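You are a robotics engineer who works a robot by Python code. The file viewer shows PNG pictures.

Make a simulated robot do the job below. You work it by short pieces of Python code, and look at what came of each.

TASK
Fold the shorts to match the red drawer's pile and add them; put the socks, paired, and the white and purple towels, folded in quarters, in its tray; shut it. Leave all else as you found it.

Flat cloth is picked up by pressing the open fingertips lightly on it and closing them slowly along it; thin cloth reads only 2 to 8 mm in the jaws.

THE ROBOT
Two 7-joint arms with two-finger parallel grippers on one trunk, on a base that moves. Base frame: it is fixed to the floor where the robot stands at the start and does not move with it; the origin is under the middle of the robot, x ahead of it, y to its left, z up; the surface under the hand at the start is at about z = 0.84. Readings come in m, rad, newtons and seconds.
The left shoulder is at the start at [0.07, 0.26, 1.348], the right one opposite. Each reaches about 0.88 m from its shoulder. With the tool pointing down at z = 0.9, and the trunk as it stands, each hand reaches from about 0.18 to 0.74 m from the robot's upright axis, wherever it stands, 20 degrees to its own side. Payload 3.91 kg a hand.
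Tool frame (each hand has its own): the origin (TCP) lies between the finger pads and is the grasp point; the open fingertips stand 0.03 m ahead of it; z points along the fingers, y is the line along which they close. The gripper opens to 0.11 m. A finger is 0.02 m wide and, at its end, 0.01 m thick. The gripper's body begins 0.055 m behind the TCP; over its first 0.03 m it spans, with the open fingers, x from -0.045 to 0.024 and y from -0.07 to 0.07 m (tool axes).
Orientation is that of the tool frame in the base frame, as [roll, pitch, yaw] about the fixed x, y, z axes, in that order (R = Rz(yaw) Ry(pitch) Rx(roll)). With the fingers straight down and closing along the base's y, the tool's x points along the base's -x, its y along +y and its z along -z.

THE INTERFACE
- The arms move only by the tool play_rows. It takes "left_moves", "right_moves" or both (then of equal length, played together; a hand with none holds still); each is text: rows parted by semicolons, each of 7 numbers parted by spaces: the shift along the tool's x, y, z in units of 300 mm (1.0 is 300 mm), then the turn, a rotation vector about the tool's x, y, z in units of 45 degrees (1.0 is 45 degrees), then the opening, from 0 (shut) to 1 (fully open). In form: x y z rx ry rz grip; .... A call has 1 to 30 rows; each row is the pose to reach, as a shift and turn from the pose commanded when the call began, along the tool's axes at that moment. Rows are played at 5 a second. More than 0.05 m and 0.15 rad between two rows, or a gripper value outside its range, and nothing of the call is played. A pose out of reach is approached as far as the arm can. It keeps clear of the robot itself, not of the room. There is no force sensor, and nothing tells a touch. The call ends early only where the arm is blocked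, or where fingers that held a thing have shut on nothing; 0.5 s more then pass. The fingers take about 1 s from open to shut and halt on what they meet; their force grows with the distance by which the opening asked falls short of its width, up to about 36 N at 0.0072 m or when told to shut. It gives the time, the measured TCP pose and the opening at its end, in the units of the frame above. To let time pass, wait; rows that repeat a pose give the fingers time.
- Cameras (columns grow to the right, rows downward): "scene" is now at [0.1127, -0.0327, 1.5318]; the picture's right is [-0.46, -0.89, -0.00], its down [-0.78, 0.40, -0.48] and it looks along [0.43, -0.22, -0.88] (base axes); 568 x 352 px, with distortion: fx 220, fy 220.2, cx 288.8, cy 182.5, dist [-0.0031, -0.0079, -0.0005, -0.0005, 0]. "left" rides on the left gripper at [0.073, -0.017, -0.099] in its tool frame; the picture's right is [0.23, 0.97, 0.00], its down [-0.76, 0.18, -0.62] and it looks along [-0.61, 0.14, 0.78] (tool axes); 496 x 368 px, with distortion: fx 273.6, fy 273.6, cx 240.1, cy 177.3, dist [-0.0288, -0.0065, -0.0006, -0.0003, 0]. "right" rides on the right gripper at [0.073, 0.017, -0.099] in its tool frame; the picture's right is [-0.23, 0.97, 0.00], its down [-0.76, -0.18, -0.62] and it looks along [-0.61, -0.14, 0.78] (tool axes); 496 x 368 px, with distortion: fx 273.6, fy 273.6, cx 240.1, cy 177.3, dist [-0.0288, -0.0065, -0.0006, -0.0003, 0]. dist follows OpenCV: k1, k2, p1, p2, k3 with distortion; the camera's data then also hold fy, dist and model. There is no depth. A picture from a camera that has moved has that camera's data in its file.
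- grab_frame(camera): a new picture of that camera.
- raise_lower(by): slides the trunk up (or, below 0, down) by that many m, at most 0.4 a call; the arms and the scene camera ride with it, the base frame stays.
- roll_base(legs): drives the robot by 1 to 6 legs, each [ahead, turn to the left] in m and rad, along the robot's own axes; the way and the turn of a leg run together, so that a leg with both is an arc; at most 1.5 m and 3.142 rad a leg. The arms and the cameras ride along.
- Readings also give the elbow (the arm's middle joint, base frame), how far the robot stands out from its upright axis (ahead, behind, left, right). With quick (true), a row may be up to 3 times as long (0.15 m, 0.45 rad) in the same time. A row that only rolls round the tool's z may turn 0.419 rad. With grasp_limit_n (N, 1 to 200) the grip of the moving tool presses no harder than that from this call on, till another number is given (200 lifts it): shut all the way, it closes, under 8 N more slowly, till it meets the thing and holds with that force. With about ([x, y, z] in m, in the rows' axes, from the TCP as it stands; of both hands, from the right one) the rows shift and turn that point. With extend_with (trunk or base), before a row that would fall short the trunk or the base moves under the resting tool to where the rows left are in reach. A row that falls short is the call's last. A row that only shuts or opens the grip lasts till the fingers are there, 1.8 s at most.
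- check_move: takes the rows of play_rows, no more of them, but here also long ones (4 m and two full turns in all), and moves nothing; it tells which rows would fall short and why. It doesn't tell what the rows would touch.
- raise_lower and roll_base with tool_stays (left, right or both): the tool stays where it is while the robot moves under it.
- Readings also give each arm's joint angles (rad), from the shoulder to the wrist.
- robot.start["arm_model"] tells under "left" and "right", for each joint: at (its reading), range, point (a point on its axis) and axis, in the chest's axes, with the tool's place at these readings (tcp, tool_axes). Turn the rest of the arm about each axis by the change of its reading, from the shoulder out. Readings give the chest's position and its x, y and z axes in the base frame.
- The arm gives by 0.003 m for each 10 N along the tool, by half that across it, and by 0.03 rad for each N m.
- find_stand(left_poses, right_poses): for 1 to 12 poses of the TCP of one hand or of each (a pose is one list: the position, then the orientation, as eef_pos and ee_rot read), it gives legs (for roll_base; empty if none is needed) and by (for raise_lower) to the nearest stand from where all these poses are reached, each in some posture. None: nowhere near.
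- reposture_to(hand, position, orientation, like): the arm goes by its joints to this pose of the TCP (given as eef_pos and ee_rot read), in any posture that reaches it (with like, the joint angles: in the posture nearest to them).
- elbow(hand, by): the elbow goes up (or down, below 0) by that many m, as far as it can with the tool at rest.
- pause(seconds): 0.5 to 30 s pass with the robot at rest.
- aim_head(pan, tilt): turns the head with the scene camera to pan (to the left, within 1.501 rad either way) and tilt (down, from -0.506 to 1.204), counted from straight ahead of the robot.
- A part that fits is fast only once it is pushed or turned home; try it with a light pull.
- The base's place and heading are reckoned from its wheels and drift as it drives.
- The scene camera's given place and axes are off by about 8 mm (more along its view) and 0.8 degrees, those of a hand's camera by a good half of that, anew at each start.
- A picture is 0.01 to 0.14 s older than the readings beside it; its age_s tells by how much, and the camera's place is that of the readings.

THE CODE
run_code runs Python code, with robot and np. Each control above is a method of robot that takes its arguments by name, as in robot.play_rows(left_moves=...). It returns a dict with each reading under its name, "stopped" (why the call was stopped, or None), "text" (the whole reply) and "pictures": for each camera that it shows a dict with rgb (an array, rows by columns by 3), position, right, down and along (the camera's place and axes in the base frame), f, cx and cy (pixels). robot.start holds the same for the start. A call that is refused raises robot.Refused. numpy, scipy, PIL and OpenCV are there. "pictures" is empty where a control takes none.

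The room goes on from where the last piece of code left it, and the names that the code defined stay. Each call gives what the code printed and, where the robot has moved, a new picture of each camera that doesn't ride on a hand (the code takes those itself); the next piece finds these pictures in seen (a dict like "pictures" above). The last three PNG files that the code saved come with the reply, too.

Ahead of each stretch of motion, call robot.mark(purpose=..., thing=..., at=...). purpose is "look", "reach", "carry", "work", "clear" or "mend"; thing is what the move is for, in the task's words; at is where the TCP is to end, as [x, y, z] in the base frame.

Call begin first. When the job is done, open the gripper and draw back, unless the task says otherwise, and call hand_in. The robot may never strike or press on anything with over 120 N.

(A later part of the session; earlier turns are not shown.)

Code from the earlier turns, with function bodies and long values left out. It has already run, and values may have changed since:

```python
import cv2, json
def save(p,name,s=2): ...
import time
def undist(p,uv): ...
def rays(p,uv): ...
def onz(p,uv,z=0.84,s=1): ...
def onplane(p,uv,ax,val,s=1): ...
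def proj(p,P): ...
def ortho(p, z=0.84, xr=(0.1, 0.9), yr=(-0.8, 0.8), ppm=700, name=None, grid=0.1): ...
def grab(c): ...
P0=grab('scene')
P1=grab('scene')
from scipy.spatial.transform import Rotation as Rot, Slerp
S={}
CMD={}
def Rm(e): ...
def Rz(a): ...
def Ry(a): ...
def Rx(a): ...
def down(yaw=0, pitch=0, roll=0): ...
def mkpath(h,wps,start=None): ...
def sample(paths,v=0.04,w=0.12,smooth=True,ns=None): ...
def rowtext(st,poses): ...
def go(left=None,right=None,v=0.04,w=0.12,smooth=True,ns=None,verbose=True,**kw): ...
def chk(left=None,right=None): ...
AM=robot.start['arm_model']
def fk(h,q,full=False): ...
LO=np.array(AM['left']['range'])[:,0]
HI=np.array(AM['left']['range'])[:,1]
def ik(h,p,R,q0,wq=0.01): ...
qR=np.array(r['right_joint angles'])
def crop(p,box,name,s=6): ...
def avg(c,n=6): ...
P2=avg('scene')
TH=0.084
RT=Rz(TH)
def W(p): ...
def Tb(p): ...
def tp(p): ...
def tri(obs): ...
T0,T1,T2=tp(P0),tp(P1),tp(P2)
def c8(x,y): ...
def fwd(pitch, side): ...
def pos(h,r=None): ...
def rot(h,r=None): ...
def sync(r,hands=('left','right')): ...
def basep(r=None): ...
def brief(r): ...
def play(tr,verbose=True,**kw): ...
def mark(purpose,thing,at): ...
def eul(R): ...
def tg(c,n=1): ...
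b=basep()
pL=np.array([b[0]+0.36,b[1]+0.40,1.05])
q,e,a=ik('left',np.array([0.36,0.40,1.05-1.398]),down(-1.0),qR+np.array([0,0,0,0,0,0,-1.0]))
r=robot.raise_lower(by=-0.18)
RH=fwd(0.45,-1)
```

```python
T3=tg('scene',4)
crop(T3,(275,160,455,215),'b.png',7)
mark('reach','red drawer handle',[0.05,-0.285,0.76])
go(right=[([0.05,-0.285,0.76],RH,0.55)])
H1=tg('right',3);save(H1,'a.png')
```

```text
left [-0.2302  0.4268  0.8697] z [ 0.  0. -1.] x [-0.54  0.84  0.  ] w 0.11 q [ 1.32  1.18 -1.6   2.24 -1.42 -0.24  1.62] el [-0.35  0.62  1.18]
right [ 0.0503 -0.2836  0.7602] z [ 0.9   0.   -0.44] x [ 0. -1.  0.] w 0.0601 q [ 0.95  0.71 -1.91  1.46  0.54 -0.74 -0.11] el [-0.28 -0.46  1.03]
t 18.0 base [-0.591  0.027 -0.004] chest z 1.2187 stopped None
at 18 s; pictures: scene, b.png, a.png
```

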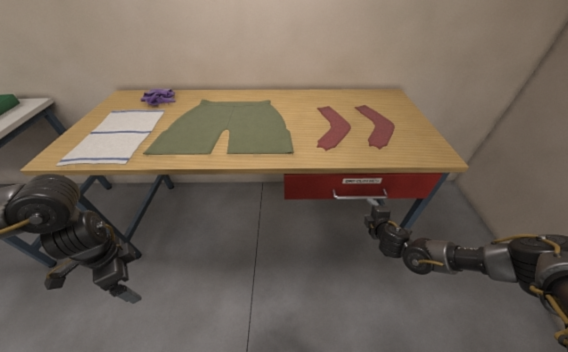

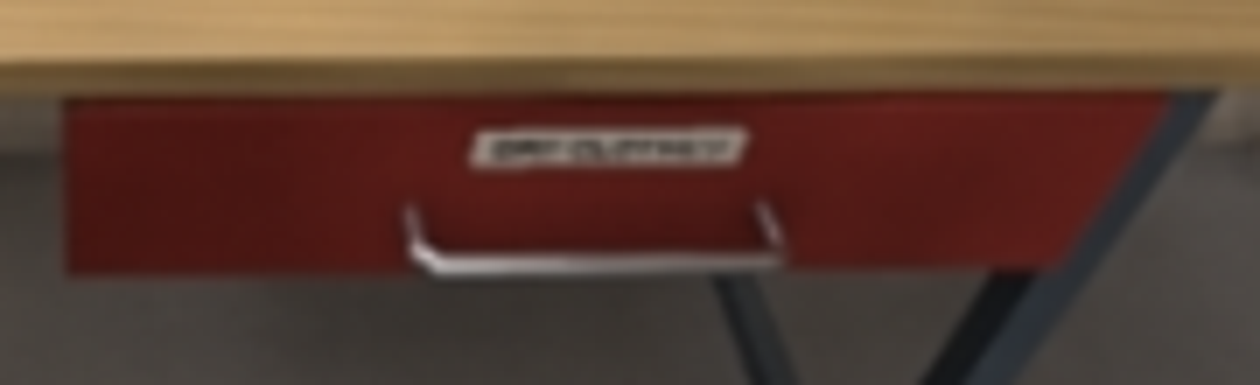

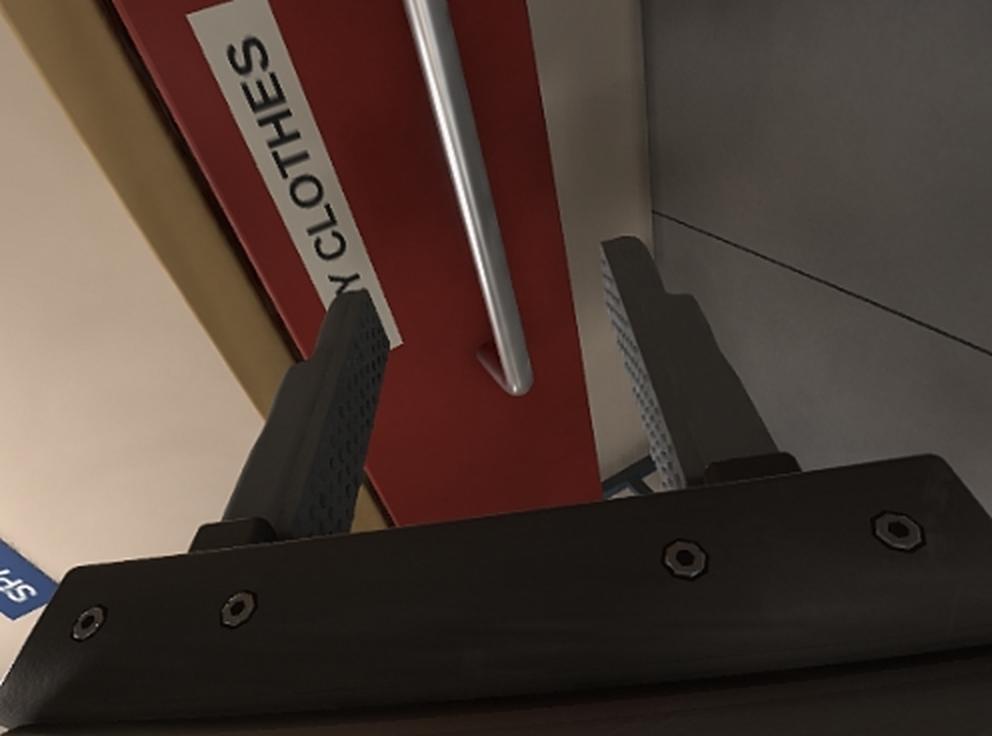

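```python
def c7(x,y): return (275+(x+.5)/7-.5,160+(y+.5)/7-.5)
def h2(x,y): return ((x+.5)/2-.5,(y+.5)/2-.5)
print('bar left end',tri([(H1,h2(517,380)),(T3,c7(428,263)),(T2,c8(322,296))]))
print('post foot',tri([(H1,h2(487,352)),(T3,c7(410,205)),(T2,c8(306,232))]))
print('label BL',tri([(H1,h2(403,345)),(T3,c7(469,168))]))
print('label BR',tri([(H1,h2(267,-3)),(T3,c7(738,166))]))
X,_=tri([(H1,h2(517,380)),(T3,c7(428,263)),(T2,c8(322,296))])
print(onplane(H1,[h2(427,10),h2(470,190),h2(510,350)],0,X[0]))
print(onplane(T3,[c7(66,273),c7(66,100),c7(1060,265),c7(1170,95)],0,0.2))
```

```text
bar left end (array([ 0.14862474, -0.17520627,  0.71817004]), [array([0.2, 0.1]), array([-0.1,  0.1]), array([ 0.1, -0.1])])
post foot (array([ 0.19192398, -0.16962756,  0.71985332]), [array([-3.4, -1.5]), array([-0.3,  0.5]), array([-0.2,  0.3])])
label BL (array([ 0.18616801, -0.1990666 ,  0.76081909]), [array([-0.6, -0.3]), array([-0.1,  0.1])])
label BR (array([ 0.18410321, -0.35661258,  0.76189147]), [array([-4.9, -4.1]), array([-0.9,  0.4])])
[[ 0.14862474 -0.33831389  0.71747814]
 [ 0.14862474 -0.27638804  0.71817067]
 [ 0.14862474 -0.1950092   0.71809713]]
[[ 0.2         0.04342184  0.65012014]
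 [ 0.2         0.04098758  0.80611718]
 [ 0.2        -0.61098012  0.65207001]
 [ 0.2        -0.60721974  0.80567277]]
at 18 s; pictures: none, as the robot has not moved
```

```python
HB=np.array([0.146,-0.283,0.7193])
mark('reach','red drawer handle',HB)
go(right=[(HB,RH,0.36),(HB,RH,0.0)],v=0.025,ns=[0,1])
mark('work','red drawer',HB-[0.3,0,0])
go(right=[(HB-[0.02,0,0],RH,0.0),(HB-[0.28,0,0],RH,0.0),(HB-[0.3,0,0],RH,0.0)],v=[0.01,0.025,0.01])
T4=tg('scene',4);save(T4,'a.png')
```

```text
left [-0.2304  0.4269  0.8698] z [ 0.  0. -1.] x [-0.54  0.84  0.  ] w 0.11 q [ 1.32  1.18 -1.6   2.24 -1.42 -0.24  1.62] el [-0.35  0.62  1.18]
right [ 0.1464 -0.2819  0.7198] z [ 0.9   0.   -0.43] x [ 0. -1.  0.] w 0.0137 q [ 0.92  0.45 -1.8   0.85  0.33 -0.43  0.06] el [-0.24 -0.37  1.  ]
t 20.1 base [-0.591  0.027 -0.004] chest z 1.2187 stopped None
left [-0.2305  0.4262  0.8701] z [ 0.  0. -1.] x [-0.54  0.84  0.  ] w 0.11 q [ 1.32  1.18 -1.6   2.24 -1.42 -0.24  1.62] el [-0.35  0.62  1.18]
right [-0.1526 -0.2863  0.7199] z [ 0.9  -0.01 -0.43] x [-0.01 -1.    0.01] w 0.0137 q [ 0.49  0.8  -1.91  1.78  1.28 -0.68 -0.78] el [-0.4  -0.48  0.96]
t 23.5 base [-0.591  0.027 -0.004] chest z 1.2186 stopped None
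at 24 s; pictures: scene, a.png
```

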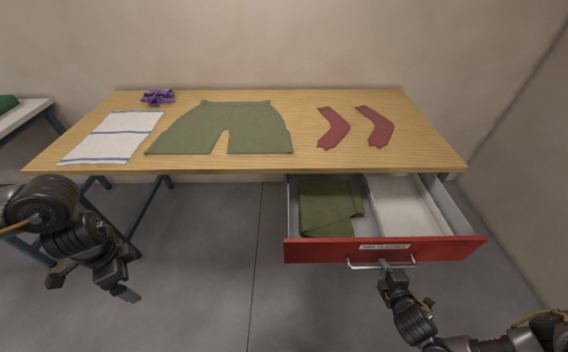

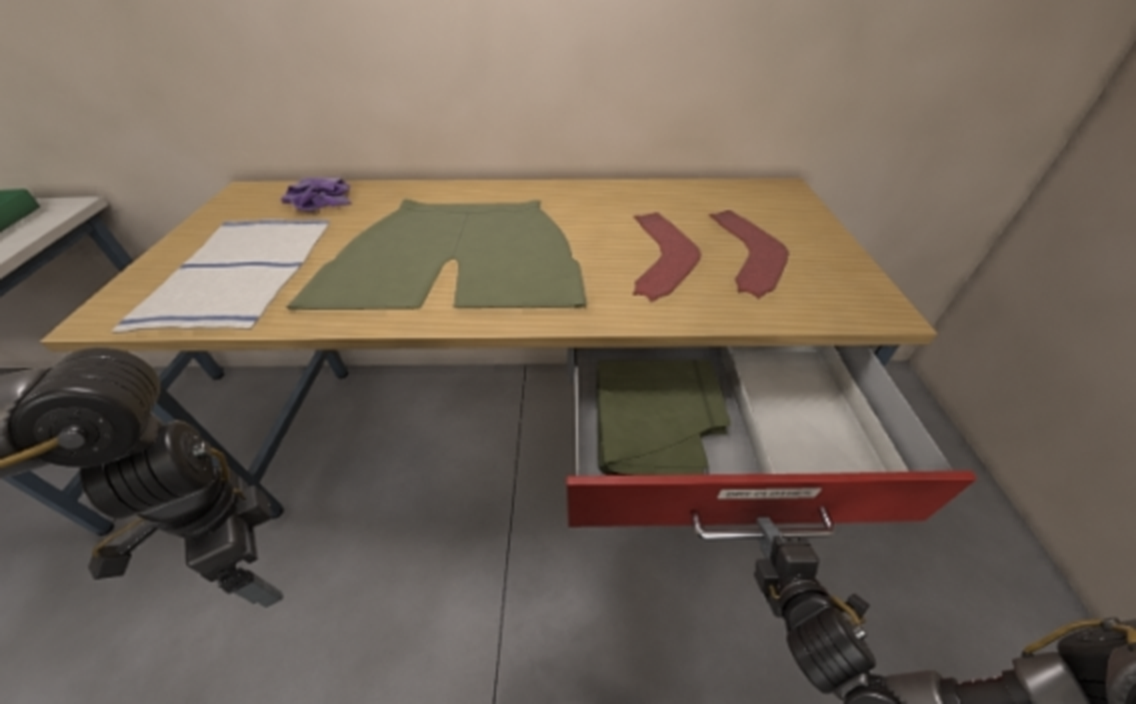

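```python
crop(T4,(275,165,495,270),'a.png',6)
ortho(T4,z=0.68,xr=(-0.15,0.45),yr=(-0.7,0.1),ppm=1200,name='o0.png',grid=0.05)
chk(right=[(HB-[0.38,0,0],RH,0),(HB-[0.42,0,0],RH,0),(HB-[0.46,0,0],RH,0)])
```

```text
every row is in reach
at 24 s; pictures: scene, a.png, o0.png
```

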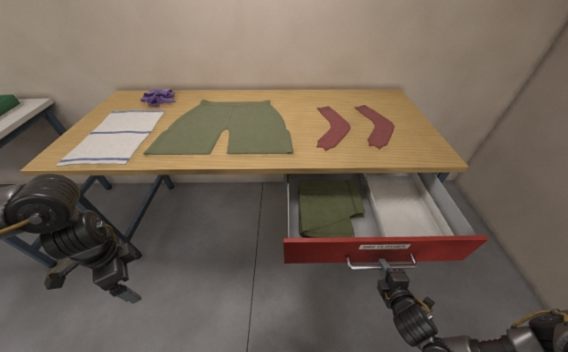

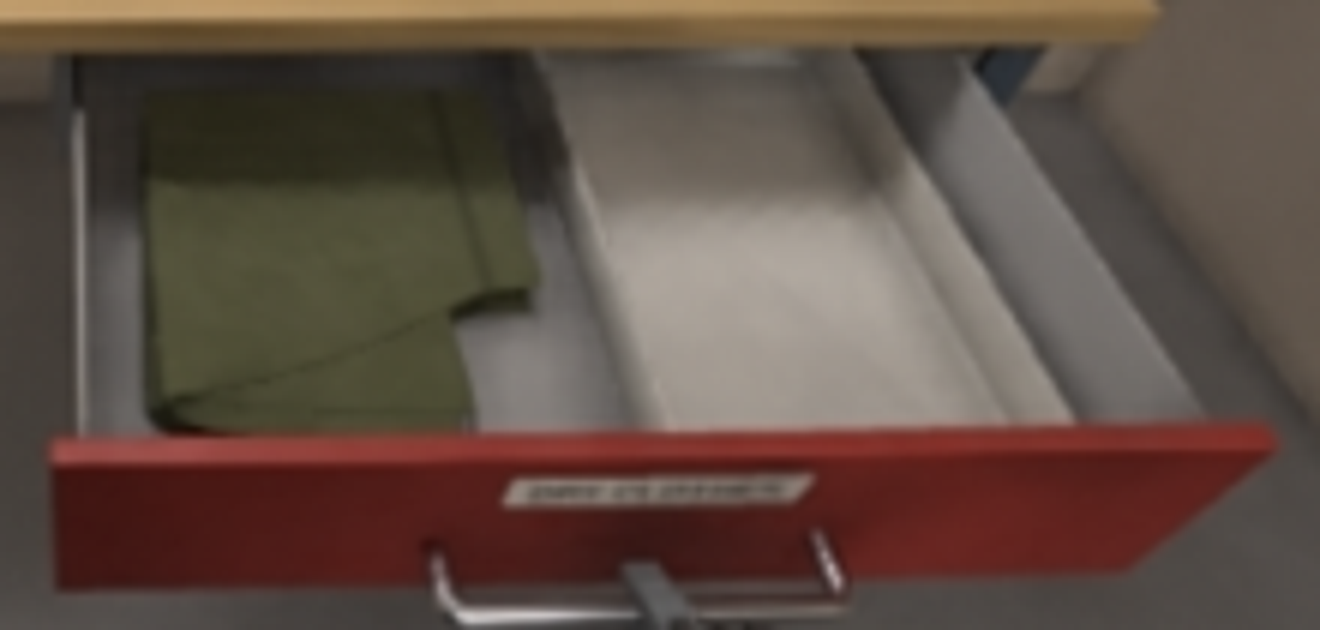

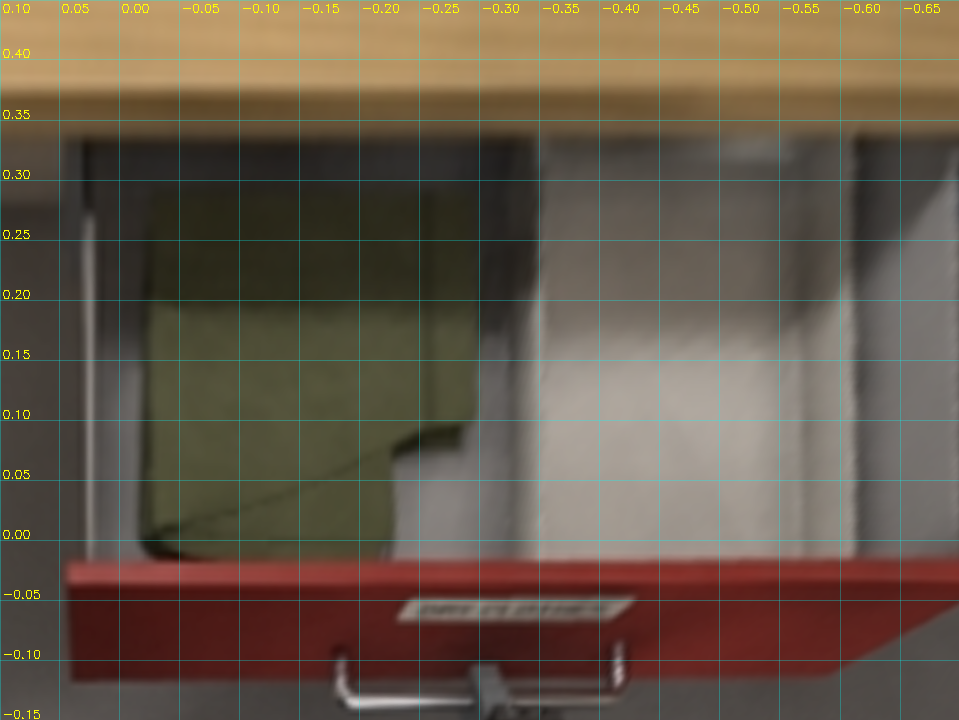

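```python
mark('work','red drawer',HB-[0.42,0,0])
go(right=[(HB-[0.36,0,0],RH,0.0),(HB-[0.42,0,0],RH,0.0)],v=[0.015,0.008])
T4=tg('scene',4);save(T4,'a.png')
```

```text
left [-0.2303  0.4258  0.8701] z [ 0.  0. -1.] x [-0.54  0.84  0.  ] w 0.11 q [ 1.32  1.18 -1.6   2.24 -1.43 -0.24  1.62] el [-0.35  0.62  1.18]
right [-0.2718 -0.2881  0.7199] z [ 0.9  -0.01 -0.43] x [-0.01 -1.    0.01] w 0.0137 q [-0.1   0.83 -1.41  1.95  1.27 -0.37 -1.09] el [-0.54 -0.49  0.94]
t 26.3 base [-0.591  0.027 -0.004] chest z 1.2179 stopped None
at 26 s; pictures: scene, a.png
```

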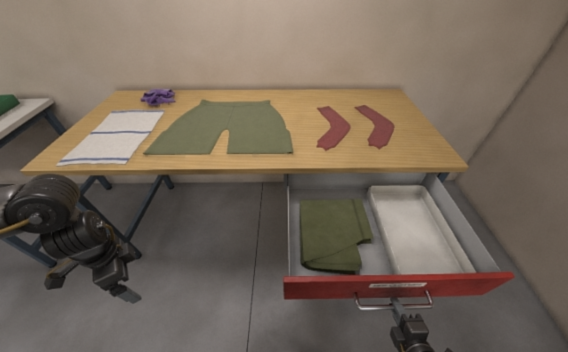

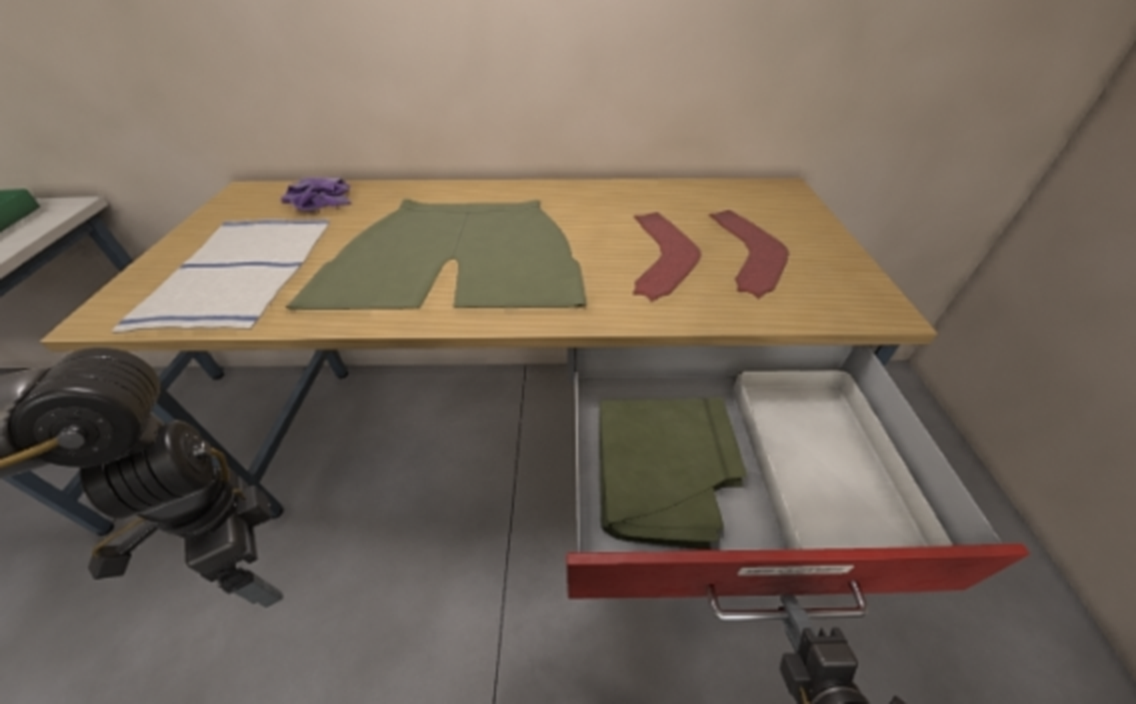

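```python
T4=tg('scene',8)
crop(T4,(275,165,525,310),'a.png',5)
ortho(T4,z=0.68,xr=(-0.25,0.35),yr=(-0.7,0.1),ppm=1200,name='o0.png',grid=0.05)
ortho(T2,z=0.842,xr=(0.15,0.98),yr=(-0.55,1.12),ppm=800,name='o1.png',grid=0.05)
```

```text
at 26 s; pictures: a.png, o0.png, o1.png
```

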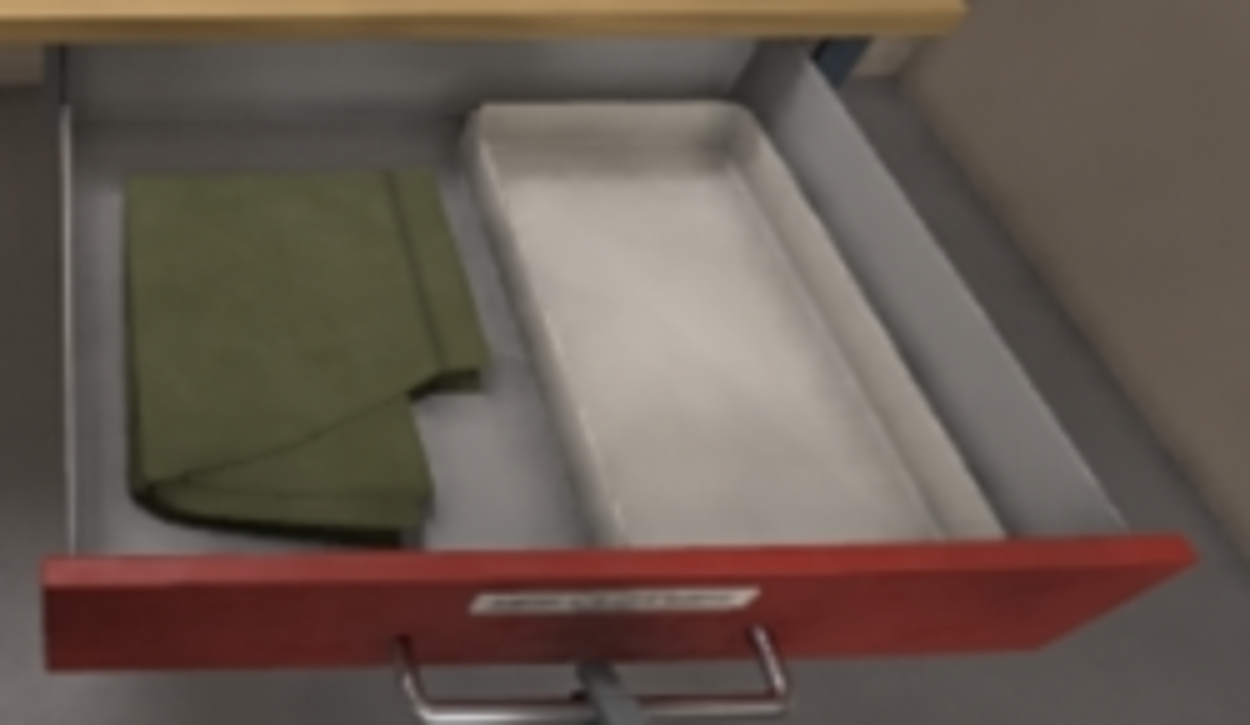

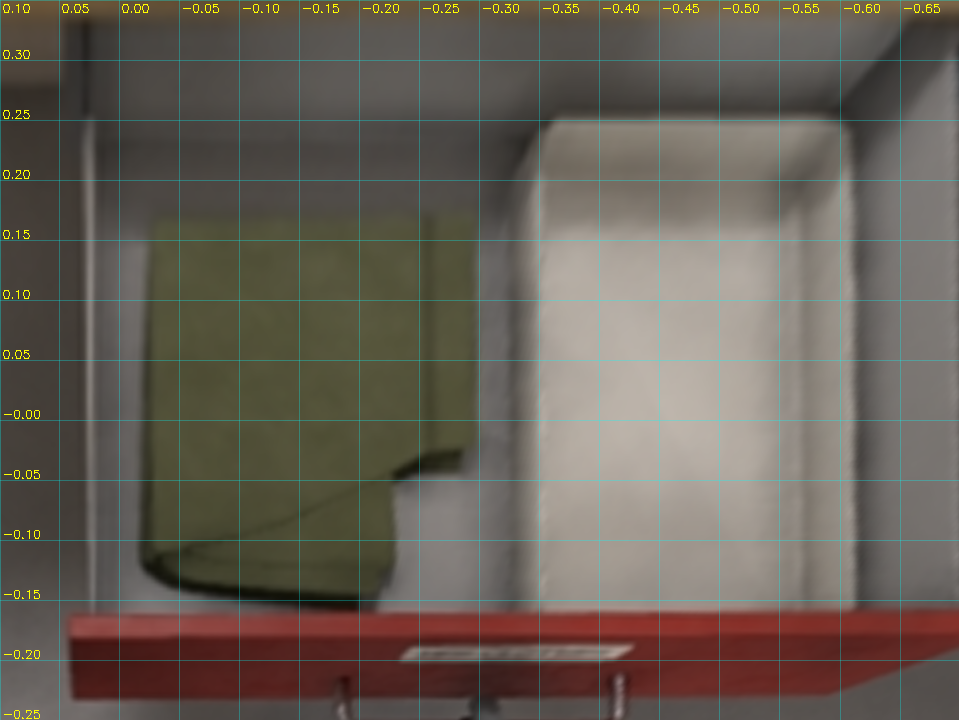

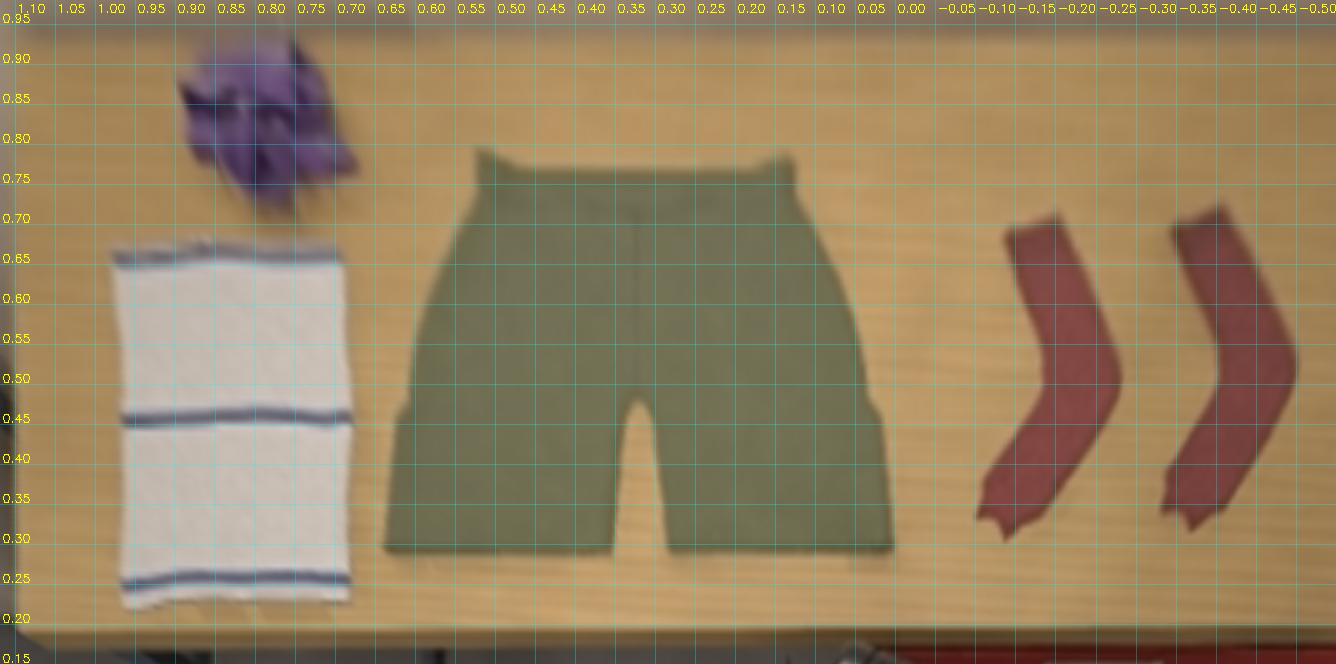

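```python
save(tg('left'),'a.png')
def ikb(h,p,R,b,cz,q0=None):
    # b: base (u,v,heading) in bench frame
    Rb=Rz(b[2]);pl=Rb.T@(np.array(p)-[b[0],b[1],cz]);Rl=Rb.T@R
    best=None
    seeds=[q0] if q0 is not None else [np.array([1.1,0.6,-1.5,1.5,-1.3,-0.3,j]) for j in (2.0,0,-2)]
    for s in seeds:
        q,e,a=ik(h,pl,Rl,s,wq=0.003)
        if best is None or e+a*.3<best[1]+best[2]*.3-1e-4: best=(q,e,a)
    return best
for cz in (1.15,1.22,1.3):
    for lean in (0,0.3,0.6):
        out=[]
        for v in (-0.26,0.0,0.15):
            m=None
            for u in np.arange(0.5,0.95,0.02):
                q,e,a=ikb('right',[u,v,0.87],down(0,lean)@Rz(-1.57),(0,0,0),cz,None if m is None else q)
                if e<0.002 and a<0.01:m=u
                else:break
            out.append(None if m is None else round(m,2))
        print(cz,lean,out)
```

```text
1.15 0 [np.float64(0.7), np.float64(0.66), None]
1.15 0.3 [np.float64(0.78), np.float64(0.72), np.float64(0.5)]
1.15 0.6 [np.float64(0.84), np.float64(0.78), np.float64(0.66)]
1.22 0 [np.float64(0.7), np.float64(0.64), None]
1.22 0.3 [np.float64(0.78), np.float64(0.7), np.float64(0.52)]
1.22 0.6 [np.float64(0.82), np.float64(0.76), np.float64(0.66)]
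1.3 0 [np.float64(0.68), np.float64(0.62), None]
1.3 0.3 [np.float64(0.76), np.float64(0.68), np.float64(0.56)]
1.3 0.6 [np.float64(0.8), np.float64(0.74), np.float64(0.64)]
at 26 s; pictures: a.png
```

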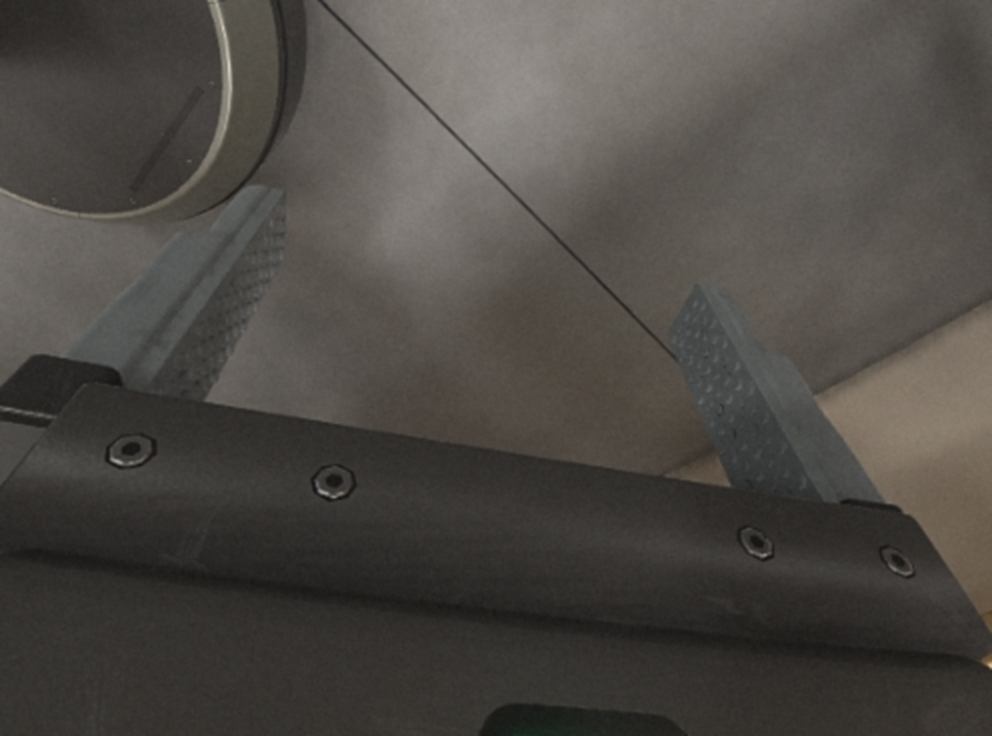

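```python
def rel2now(p,R,b,cz):
    # pose (bench frame) as seen from a stand b,cz -> the same robot-relative pose at the present stand
    bn=basep();czn=S['r']['chest position'][2]
    Rb=Rz(b[2]);Rn=Rz(bn[2])
    pl=Rb.T@(np.array(p,float)-[b[0],b[1],cz])
    return Rn@pl+[bn[0],bn[1],czn],Rn@Rb.T@R
def chkat(b,cz,left=None,right=None,pre=True):
    args={}
    for h,x,sg in (('left',left,1),('right',right,-1)):
        if x:
            ps=[(*rel2now(p,R,b,cz),1.0) for p,R in x]
            if pre:
                bn=basep();czn=S['r']['chest position'][2]
                ps=[(Rz(bn[2])@np.array([0.42,0.3*sg,-0.3])+[bn[0],bn[1],czn],Rz(bn[2])@down(-1.57*sg),1.0)]+ps
            args[h+'_moves']=rowtext(CMD[h],ps)
    return robot.check_move(**args)['text']
def lean(yaw,fu=0,fv=0):
    # fingers down, then tipped toward +u by fu and toward +v by fv
    return Rx(fv)@Ry(-fu)@down(yaw)
for vb in (0.33,0.38):
  for hd in (-0.15,0,0.15):
    for cz in (1.25,1.32):
        b=(0.01,vb,hd)
        Lp=[([0.34,0.3,0.95],lean(-2.6)),([0.34,0.04,0.92],lean(-3.14)),([0.34,0.04,0.868],lean(-3.14)),([0.34,0.325,1.12],lean(-3.14)),([0.34,0.61,0.88],lean(-3.14))]
        Rp=[([0.65,0.1,0.97],lean(2.6,0.2)),([0.72,0.14,0.92],lean(3.14,0.3)),([0.72,0.14,0.868],lean(3.14,0.3)),([0.72,0.325,1.02],lean(3.14,0.5)),([0.72,0.51,0.88],lean(3.14,0.6))]
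        print(b,cz,chkat(b,cz,Lp,Rp)[:420])
```

```text
(0.01, 0.33, -0.15) 1.25 left hand would fall short: row 3, 4, 5, 6 (row 3: joint 2, 5 at its end (1 is at the shoulder); short by 0.091 m and 0.175 rad; another posture of the arm reaches the last pose; with extend_with the robot looks for a place from which the rows are in reach)
right hand would fall short: row 1, 2, 3, 4, 5, 6 (row 1: the arm can't take that pose from this posture; short by 0.127 m and 0.628 rad; no clear posture reaches
(0.01, 0.33, -0.15) 1.32 left hand would fall short: row 3, 4, 5, 6 (row 3: joint 2, 5 at its end (1 is at the shoulder); short by 0.089 m and 0.175 rad; another posture of the arm reaches the last pose; with extend_with the robot looks for a place from which the rows are in reach)
right hand would fall short: row 1, 2, 3, 4, 5, 6 (row 1: the arm can't take that pose from this posture; short by 0.127 m and 0.628 rad; no clear posture reaches
(0.01, 0.33, 0) 1.25 left hand would fall short: row 3, 4, 5 (row 3: joint 2, 5 at its end (1 is at the shoulder); short by 0.151 m and 0.297 rad; another posture of the arm reaches the last pose; with extend_with the robot looks for a place from which the rows are in reach)
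right hand would fall short: row 1, 2, 6 (row 1: the arm can't take that pose from this posture; short by 0.127 m and 0.628 rad; no clear posture reaches the last po
(0.01, 0.33, 0) 1.32 left hand would fall short: row 3, 4, 5 (row 3: joint 2, 5 at its end (1 is at the shoulder); short by 0.149 m and 0.297 rad; another posture of the arm reaches the last pose; with extend_with the robot looks for a place from which the rows are in reach)
right hand would fall short: row 1, 2, 6 (row 1: the arm can't take that pose from this posture; short by 0.127 m and 0.628 rad; no clear posture reaches the last po
(0.01, 0.33, 0.15) 1.25 left hand would fall short: row 3, 4, 5 (row 3: joint 2, 5 at its end (1 is at the shoulder); short by 0.207 m and 0.436 rad; another posture of the arm reaches the last pose; with extend_with the robot looks for a place from which the rows are in reach)
right hand would fall short: row 1, 2, 6 (row 1: the arm can't take that pose from this posture; short by 0.127 m and 0.628 rad; the last pose is in reach with the t
(0.01, 0.33, 0.15) 1.32 left hand would fall short: row 3, 4, 5 (row 3: joint 2, 5 at its end (1 is at the shoulder); short by 0.204 m and 0.419 rad; another posture of the arm reaches the last pose; with extend_with the robot looks for a place from which the rows are in reach)
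right hand would fall short: row 1, 2, 6 (row 1: the arm can't take that pose from this posture; short by 0.127 m and 0.628 rad; the last pose is in reach with the t
(0.01, 0.38, -0.15) 1.25 left hand would fall short: row 3, 4, 5, 6 (row 3: joint 2, 5 at its end (1 is at the shoulder); short by 0.142 m and 0.279 rad; another posture of the arm reaches the last pose; with extend_with the robot looks for a place from which the rows are in reach)
right hand would fall short: row 1, 2, 4, 5, 6 (row 1: the arm can't take that pose from this posture; short by 0.127 m and 0.628 rad; no clear posture reaches th
(0.01, 0.38, -0.15) 1.32 left hand would fall short: row 3, 4, 5 (row 3: joint 2, 5 at its end (1 is at the shoulder); short by 0.141 m and 0.279 rad; another posture of the arm reaches the last pose; with extend_with the robot looks for a place from which the rows are in reach)
right hand would fall short: row 1, 2, 4, 5, 6 (row 1: the arm can't take that pose from this posture; short by 0.127 m and 0.628 rad; no clear posture reaches the l
(0.01, 0.38, 0) 1.25 left hand would fall short: row 3, 4, 5 (row 3: joint 2, 5 at its end (1 is at the shoulder); short by 0.201 m and 0.419 rad; another posture of the arm reaches the last pose; with extend_with the robot looks for a place from which the rows are in reach)
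right hand would fall short: row 1, 2, 6 (row 1: the arm can't take that pose from this posture; short by 0.127 m and 0.628 rad; the last pose is in reach with the t
(0.01, 0.38, 0) 1.32 left hand would fall short: row 3, 4, 5 (row 3: joint 2, 5 at its end (1 is at the shoulder); short by 0.198 m and 0.419 rad; another posture of the arm reaches the last pose; with extend_with the robot looks for a place from which the rows are in reach)
right hand would fall short: row 1, 2, 6 (row 1: the arm can't take that pose from this posture; short by 0.127 m and 0.628 rad; the last pose is in reach with the t
(0.01, 0.38, 0.15) 1.25 left hand would fall short: row 3, 4, 5 (row 3: joint 2, 5 at its end (1 is at the shoulder); short by 0.256 m and 0.524 rad; another posture of the arm reaches the last pose; with extend_with the robot looks for a place from which the rows are in reach)
right hand would fall short: row 1, 2 (row 1: the arm can't take that pose from this posture; short by 0.127 m and 0.628 rad; another posture of the arm reaches the 
(0.01, 0.38, 0.15) 1.32 left hand would fall short: row 3, 4, 5 (row 3: joint 2, 5 at its end (1 is at the shoulder); short by 0.253 m and 0.524 rad; another posture of the arm reaches the last pose; with extend_with the robot looks for a place from which the rows are in reach)
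right hand would fall short: row 1, 2, 6 (row 1: the arm can't take that pose from this posture; short by 0.127 m and 0.628 rad; another posture of the arm reaches t
at 26 s; pictures: scene
```

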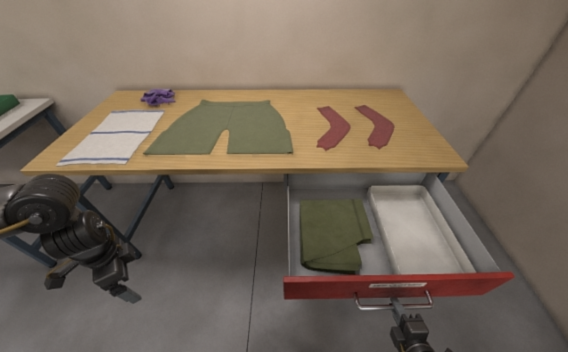

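```python
# fast damped IK with limits
def fkj(h,q):
    m=AM[h];R=np.eye(3);t=np.zeros(3);ax=[];pt=[]
    for i in range(7):
        a=AXS[h][i];p=PTS[h][i]
        ax.append(R@a);pt.append(R@p+t)
        th=q[i]-m['at'][i];K=KS[h][i];Rr=np.eye(3)+np.sin(th)*K+(1-np.cos(th))*K@K
        t=t+R@(p-Rr@p);R=R@Rr
    P=R@np.array(m['tcp'])+t;Rt=R@np.array(m['tool_axes']).T
    ax=np.array(ax);pt=np.array(pt)
    return P,Rt,np.vstack([np.cross(ax,P-pt).T,ax.T]),pt
AXS={h:[np.array(a)/np.linalg.norm(a) for a in AM[h]['axis']] for h in AM if h in('left','right')}
PTS={h:[np.array(a) for a in AM[h]['point']] for h in AXS}
KS={h:[np.array([[0,-a[2],a[1]],[a[2],0,-a[0]],[-a[1],a[0],0]]) for a in AXS[h]] for h in AXS}
def ik2(h,p,R,q0,n=60,mg=0.02):
    q=np.array(q0,float);Wt=np.diag([1,1,1,.3,.3,.3]);lo=LO+mg;hi=HI-mg
    for it in range(n):
        P,Rt,J,_=fkj(h,q)
        er=cv2.Rodrigues(R@Rt.T)[0].ravel();e=np.r_[p-P,er]
        if np.linalg.norm(e[:3])<3e-4 and np.linalg.norm(er)<2e-3:break
        free=np.ones(7,bool)
        for k in range(3):
            Jw=Wt@J*free;dq=Jw.T@np.linalg.solve(Jw@Jw.T+4e-4*np.eye(6),Wt@e)
            hit=((q<=lo+1e-6)&(dq<0))|((q>=hi-1e-6)&(dq>0))
            if not (hit&free).any():break
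            free&=~hit
        s=np.abs(dq).max()
        q=np.clip(q+dq*min(1,0.3/max(s,1e-9)),lo,hi)
    return q,np.linalg.norm(e[:3]),np.linalg.norm(er)
def reach(h,p,R,b=(0,0,0),cz=1.3,q0=None):
    Rb=Rz(b[2]);pl=Rb.T@(np.array(p,float)-[b[0],b[1],cz]);Rl=Rb.T@R
    best=None
    for s in ([q0] if q0 is not None else [np.array([1.1,0.6,-1.5,1.5,-1.3,-0.3,j]) for j in (0,2.0,-2)]):
        q,e,a=ik2(h,pl,Rl,s)
        if best is None or e+a*.3<best[1]+best[2]*.3-1e-4: best=(q,e,a)
        if e<1e-3 and a<5e-3:break
    return best
def rmap(R,z,cz,h='left'):
    ys=np.arange(0.8,-0.41,-0.05)
    print('     '+''.join('%3d'%round(y*10) if abs(y*10-round(y*10))<.01 else '   ' for y in ys))
    for x in np.arange(0.85,0.14,-0.05):
        print('%.2f '%x+''.join('  #' if (lambda o:o[1]<2e-3 and o[2]<0.01)(reach(h,[x,y,z],R,cz=cz,q0=np.array([1.1,0.6,-1.5,1.5,-1.3,-0.3,0]))) else '  .' for y in ys))
t=time.time()
rmap(down(-2.4),0.87,1.28);rmap(lean(-2.4,0,-0.4),0.87,1.28);rmap(down(-2.4),1.15,1.28);print(time.time()-t)
```

```text
8     7     6     5     4     3     2     1     0    -1    -2    -3    -4
0.85   .  .  .  .  .  .  .  .  .  .  .  .  .  .  .  .  .  .  .  .  .  .  .  .  .
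0.80   .  .  .  .  .  .  .  .  .  .  .  .  .  .  .  .  .  .  .  .  .  .  .  .  .
0.75   .  .  .  .  .  .  .  .  .  .  .  .  .  .  .  .  .  .  .  .  .  .  .  .  .
0.70   .  .  .  .  .  .  .  .  .  .  .  .  .  .  .  .  .  .  .  .  .  .  .  .  .
0.65   .  .  .  .  .  .  #  #  #  #  #  #  #  #  #  #  .  .  .  .  .  .  .  .  .
0.60   .  .  .  .  #  #  #  #  #  #  #  #  #  #  #  #  #  .  .  .  .  .  .  .  .
0.55   .  .  .  #  #  #  #  #  #  #  #  #  #  #  #  #  #  #  .  .  .  .  .  .  .
0.50   .  .  #  #  #  #  #  #  #  #  #  #  #  #  #  #  #  #  #  .  .  .  .  .  .
0.45   .  #  #  #  #  #  #  #  #  #  #  #  #  #  #  #  #  #  #  .  .  .  .  .  .
0.40   #  #  #  #  #  #  #  #  #  #  #  #  #  #  #  #  #  #  #  .  .  .  .  .  .
0.35   #  #  #  #  #  #  #  #  #  #  #  #  #  #  #  #  #  #  #  .  .  .  .  .  .
0.30   #  #  #  #  #  #  #  #  #  #  #  #  #  #  #  #  #  #  #  .  .  .  .  .  .
0.25   #  #  #  #  #  #  #  #  #  #  .  .  .  #  #  #  #  #  .  .  .  .  .  .  .
0.20   #  #  #  #  #  #  #  #  #  .  .  .  .  .  #  #  #  .  .  .  .  .  .  .  .
0.15   #  #  #  #  #  #  #  #  .  .  .  .  .  .  .  .  .  .  .  .  .  .  .  .  .
       8     7     6     5     4     3     2     1     0    -1    -2    -3    -4
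0.85   .  .  .  .  .  .  .  .  .  .  .  .  .  .  .  .  .  .  .  .  .  .  .  .  .
0.80   .  .  .  .  .  .  .  .  .  .  .  .  .  .  .  .  .  .  .  .  .  .  .  .  .
0.75   .  .  .  .  .  .  .  .  .  .  .  .  .  .  .  .  .  .  .  .  .  .  .  .  .
0.70   .  .  .  .  .  .  .  .  .  .  #  #  #  #  #  #  .  .  .  .  .  .  .  .  .
0.65   .  .  .  .  .  .  .  #  #  #  #  #  #  #  #  #  #  #  .  .  .  .  .  .  .
0.60   .  .  .  .  .  #  #  #  #  #  #  #  #  #  #  #  #  #  #  .  .  .  .  .  .
0.55   .  .  .  .  #  #  #  #  #  #  #  #  #  #  #  #  #  #  #  #  .  .  .  .  .
0.50   .  .  .  #  #  #  #  #  #  #  #  #  #  #  #  #  #  #  #  #  #  .  .  .  .
0.45   .  .  #  #  #  #  #  #  #  #  #  #  #  #  #  #  #  #  #  #  #  .  .  .  .
0.40   .  .  #  #  #  #  #  #  #  #  #  #  #  #  #  #  #  #  #  #  #  .  .  .  .
0.35   .  #  #  #  #  #  #  #  #  #  #  #  #  #  #  #  #  #  #  #  #  #  .  .  .
0.30   .  #  #  #  #  #  #  #  #  #  #  #  #  #  #  #  #  #  #  #  #  .  .  .  .
0.25   #  #  #  #  #  #  #  #  #  #  #  #  #  #  #  #  #  #  #  #  #  .  .  .  .
0.20   #  #  #  #  #  #  #  #  #  #  #  .  .  .  .  #  #  #  #  #  #  .  .  .  .
0.15   #  #  #  #  #  #  #  #  #  #  .  .  .  .  .  .  #  #  #  #  .  .  .  .  .
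       8     7     6     5     4     3     2     1     0    -1    -2    -3    -4
0.85   .  .  .  .  .  .  .  .  .  .  .  .  .  .  .  .  .  .  .  .  .  .  .  .  .
0.80   .  .  .  .  .  .  .  .  .  .  .  .  .  .  .  .  .  .  .  .  .  .  .  .  .
0.75   .  .  .  .  .  .  .  .  .  .  .  .  .  .  .  .  .  .  .  .  .  .  .  .  .
0.70   .  .  .  .  .  .  .  .  .  .  .  .  .  .  .  .  .  .  .  .  .  .  .  .  .
0.65   .  .  .  .  .  .  .  #  #  #  #  #  #  #  #  #  #  .  .  .  .  .  .  .  .
0.60   .  .  .  .  .  #  #  #  #  #  #  #  #  #  #  #  #  #  .  .  .  .  .  .  .
0.55   .  .  .  .  #  #  #  #  #  #  #  #  #  #  #  #  #  #  .  .  .  .  .  .  .
0.50   .  .  .  #  #  #  #  #  #  #  #  #  #  #  #  #  #  #  #  .  .  .  .  .  .
0.45   .  .  .  .  .  #  #  #  #  #  #  #  #  #  #  #  #  #  #  .  .  .  .  .  .
0.40   .  .  .  .  .  .  #  #  #  #  #  #  #  #  #  #  #  #  #  #  .  .  .  .  .
0.35   .  .  .  .  .  .  .  #  #  #  #  #  #  #  #  #  #  #  #  #  .  .  .  .  .
0.30   #  #  .  .  .  .  .  .  .  .  .  .  .  .  #  #  #  #  #  .  .  .  .  .  .
0.25   #  #  #  #  .  .  .  .  .  .  .  .  .  .  .  #  #  #  #  .  .  .  .  .  .
0.20   #  #  #  #  #  .  .  .  .  .  .  .  .  .  .  .  #  #  #  .  .  .  .  .  .
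0.15   #  #  #  #  #  #  .  .  .  .  .  .  .  .  .  .  .  #  .  .  .  .  .  .  .
7.361966848373413
at 26 s; pictures: none, as the robot has not moved
```

```python
sync(S['r'],('right',))
p0=CMD['right'][0];R0=CMD['right'][1]
Rr=down(2.3)
def mid(Ra,Rb,f): return Ra@Rot.from_rotvec(f*Rot.from_matrix(Ra.T@Rb).as_rotvec()).as_matrix()
pb=p0-0.05*R0[:,2]
for end in ([-0.22,-0.30,0.92],[-0.2,-0.33,0.90]):
    chk(right=[(pb,R0,0.4),(pb+[0,0,0.09],mid(R0,Rr,0.35),0.6),(np.array(end),Rr,0.7)])
    print(reach('right',end,Rr,basep(),1.218))
```

```text
right hand would fall short: row 2, 3 (row 2: joint 4 at its end (1 is at the shoulder); short by 0.016 m and 0.087 rad; another posture of the arm reaches the last pose; with extend_with the robot looks for a place from which the rows are in reach)
(array([ 1.59744148,  0.9480556 , -1.75426595,  2.36415904, -1.44544139,
       -0.10407811,  0.67508138]), np.float64(5.38956388097181e-06), np.float64(1.6513364374281466e-05))
right hand would fall short: row 2, 3 (row 2: joint 4 at its end (1 is at the shoulder); short by 0.016 m and 0.087 rad; another posture of the arm reaches the last pose; with extend_with the robot looks for a place from which the rows are in reach)
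(array([ 1.506312  ,  1.01388732, -1.69880029,  2.22719941, -1.44608   ,
       -0.13847323,  0.47404338]), np.float64(0.00012642245495751876), np.float64(0.0004044381233508696))
at 26 s; pictures: scene
```

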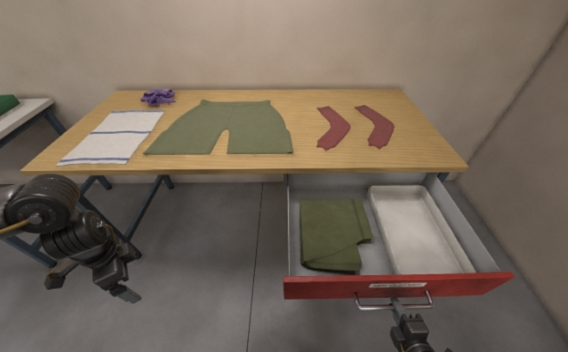

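```python
pb=p0-0.055*R0[:,2]
for end in ([-0.2,-0.33,0.88],):
    chk(right=[(pb,R0,0.4),(pb+[0.06,-0.02,0.05],mid(R0,Rr,0.3),0.6),(np.array(end),Rr,0.7)])
    chk(right=[(pb,R0,0.4),(np.array(end),Rr,0.7)])
```

```text
every row is in reach
every row is in reach
at 26 s; pictures: scene
```

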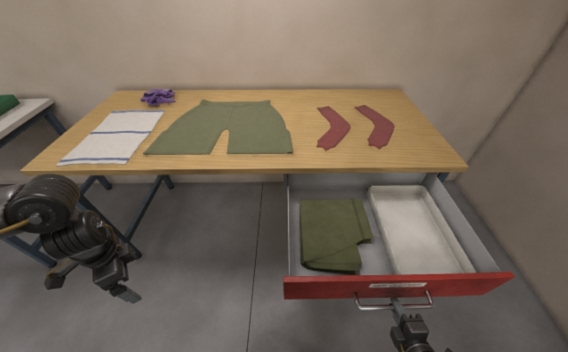

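```python
mark('clear','red drawer handle',[-0.2,-0.33,1.0])
go(right=[(p0,R0,0.38),(pb,R0,0.4)],v=0.03,verbose=False)
r=robot.raise_lower(by=0.12);sync(r)
p1=CMD['right'][0]
go(right=[(p1+[0.05,-0.02,0.055],mid(R0,Rr,0.25),0.55),([-0.2,-0.33,1.0],Rr,0.7)])
H2=tg('right',3);save(H2,'a.png')
T5=tg('scene',6);crop(T5,(275,170,525,330),'b.png',5)
```

```text
left [-0.2311  0.4262  0.9898] z [ 0.  0. -1.] x [-0.54  0.84  0.  ] w 0.11 q [ 1.32  1.18 -1.6   2.25 -1.42 -0.24  1.63] el [-0.35  0.62  1.3 ]
right [-0.2006 -0.3305  1.0014] z [ 0.  0. -1.] x [ 0.67 -0.75  0.  ] w 0.0777 q [ 1.48  1.01 -1.74  2.21 -1.4  -0.19  0.45] el [-0.3  -0.54  1.31]
t 33.3 base [-0.591  0.027 -0.004] chest z 1.3385 stopped None
at 33 s; pictures: scene, a.png, b.png
```

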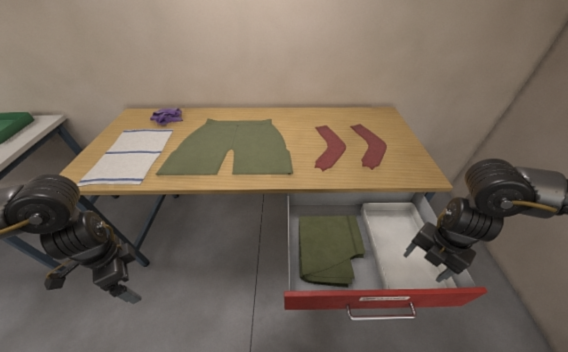

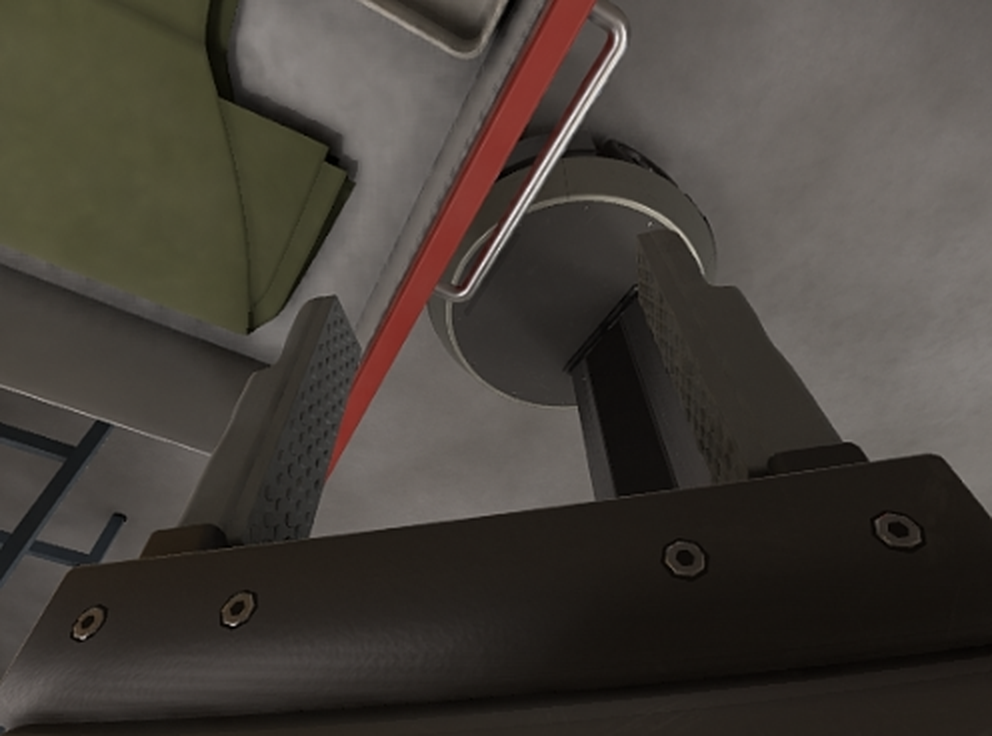

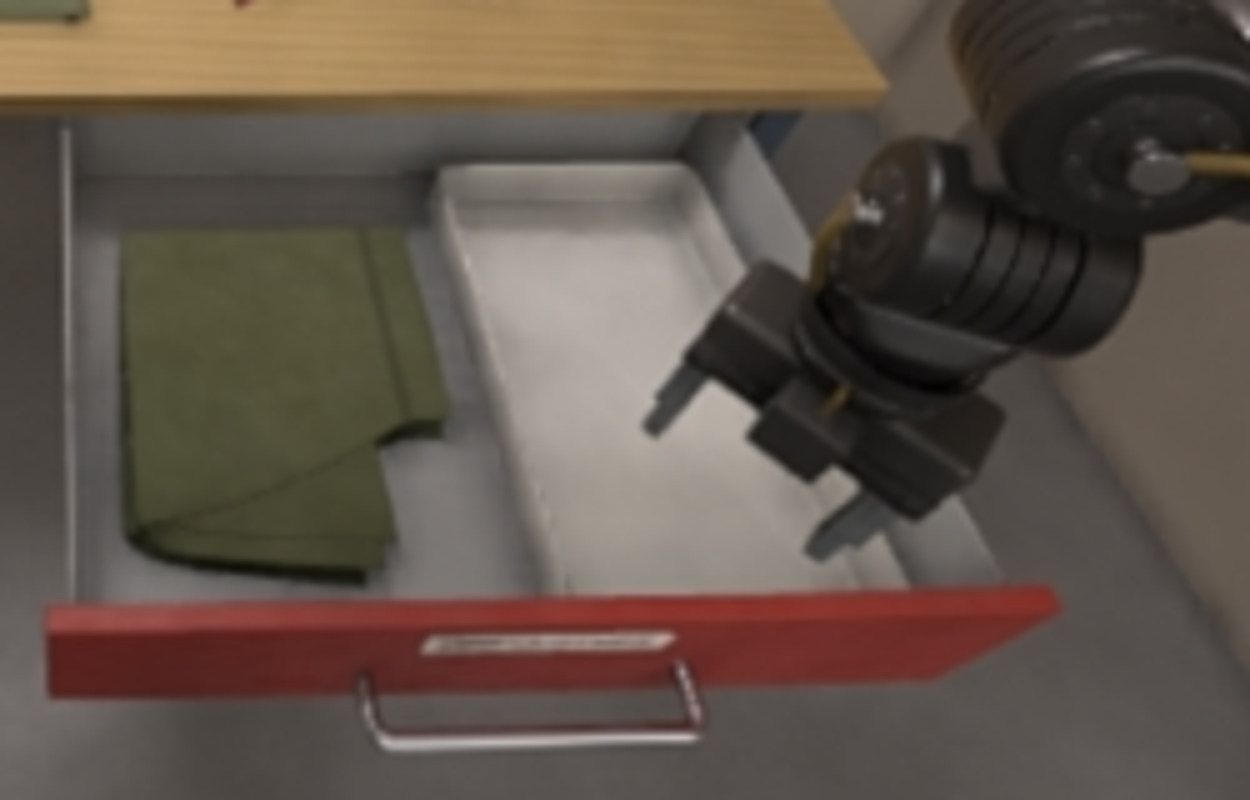

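```python
b=basep()
for z in (0.18,0.22,0.26,0.3):
    rim=onz(H2,[(448,320),(490,385),(560,406),(560,202),(650,212),(695,255)],z,2)[:,:2]-b[:2]
    col=onz(H2,[(568,370),(638,287)],z,2)[:,:2]-b[:2]
    print(z,np.round(np.linalg.norm(rim,axis=1),3),np.round(col,3).tolist())
def c5(x,y,o): return (o[0]+(x+.5)/5-.5,o[1]+(y+.5)/5-.5)
o5=(275,170);o4=(275,165)
print('notch',tri([(H2,h2(217,96)),(T5,c5(378,443,o5)),(T4,c5(410,393,o4))]))
print('fold near corner',tri([(H2,h2(248,334)),(T5,c5(125,540,o5)),(T4,c5(131,495,o4))]))
print('hem corner top',tri([(H2,h2(328,147)),(T5,c5(395,538,o5)),(T4,c5(432,497,o4))]))
print('far left',tri([(T5,c5(122,230,o5)),(T4,c5(126,174,o4))]))
print('tray far right',tri([(T5,c5(682,162,o5)),(T4,c5(740,102,o4))]))
crop(H2,(0,0,260,190),'a.png',4)
```

```text
0.18 [0.248 0.284 0.304 0.193 0.215 0.245] [[-0.11, 0.163], [-0.11, -0.079]]
0.22 [0.24  0.255 0.266 0.21  0.222 0.238] [[-0.086, 0.137], [-0.086, -0.094]]
0.26 [0.234 0.229 0.228 0.228 0.231 0.234] [[-0.063, 0.112], [-0.063, -0.109]]
0.3 [0.232 0.205 0.19  0.245 0.242 0.233] [[-0.04, 0.086], [-0.04, -0.124]]
notch (array([-0.0492256 , -0.22575198,  0.69073026]), [array([2.3, 0.2]), array([-0.2, -0.4]), array([-0.1, -0.3])])
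fold near corner (array([-0.11936179, -0.01808701,  0.67828605]), [array([ 1.7, -0. ]), array([-0.1, -0.7]), array([-0.2, -0.2])])
hem corner top (array([-0.12619141, -0.22542516,  0.68573281]), [array([-0.5, -0. ]), array([0.1, 0.3]), array([ 0. , -0.1])])
far left (array([ 0.1696586 , -0.02731893,  0.6783936 ]), [array([-0.,  0.]), array([0., 0.])])
tray far right (array([ 0.21327479, -0.5686317 ,  0.7205291 ]), [array([0.4, 0.2]), array([-0.4, -0.2])])
at 33 s; pictures: a.png
```

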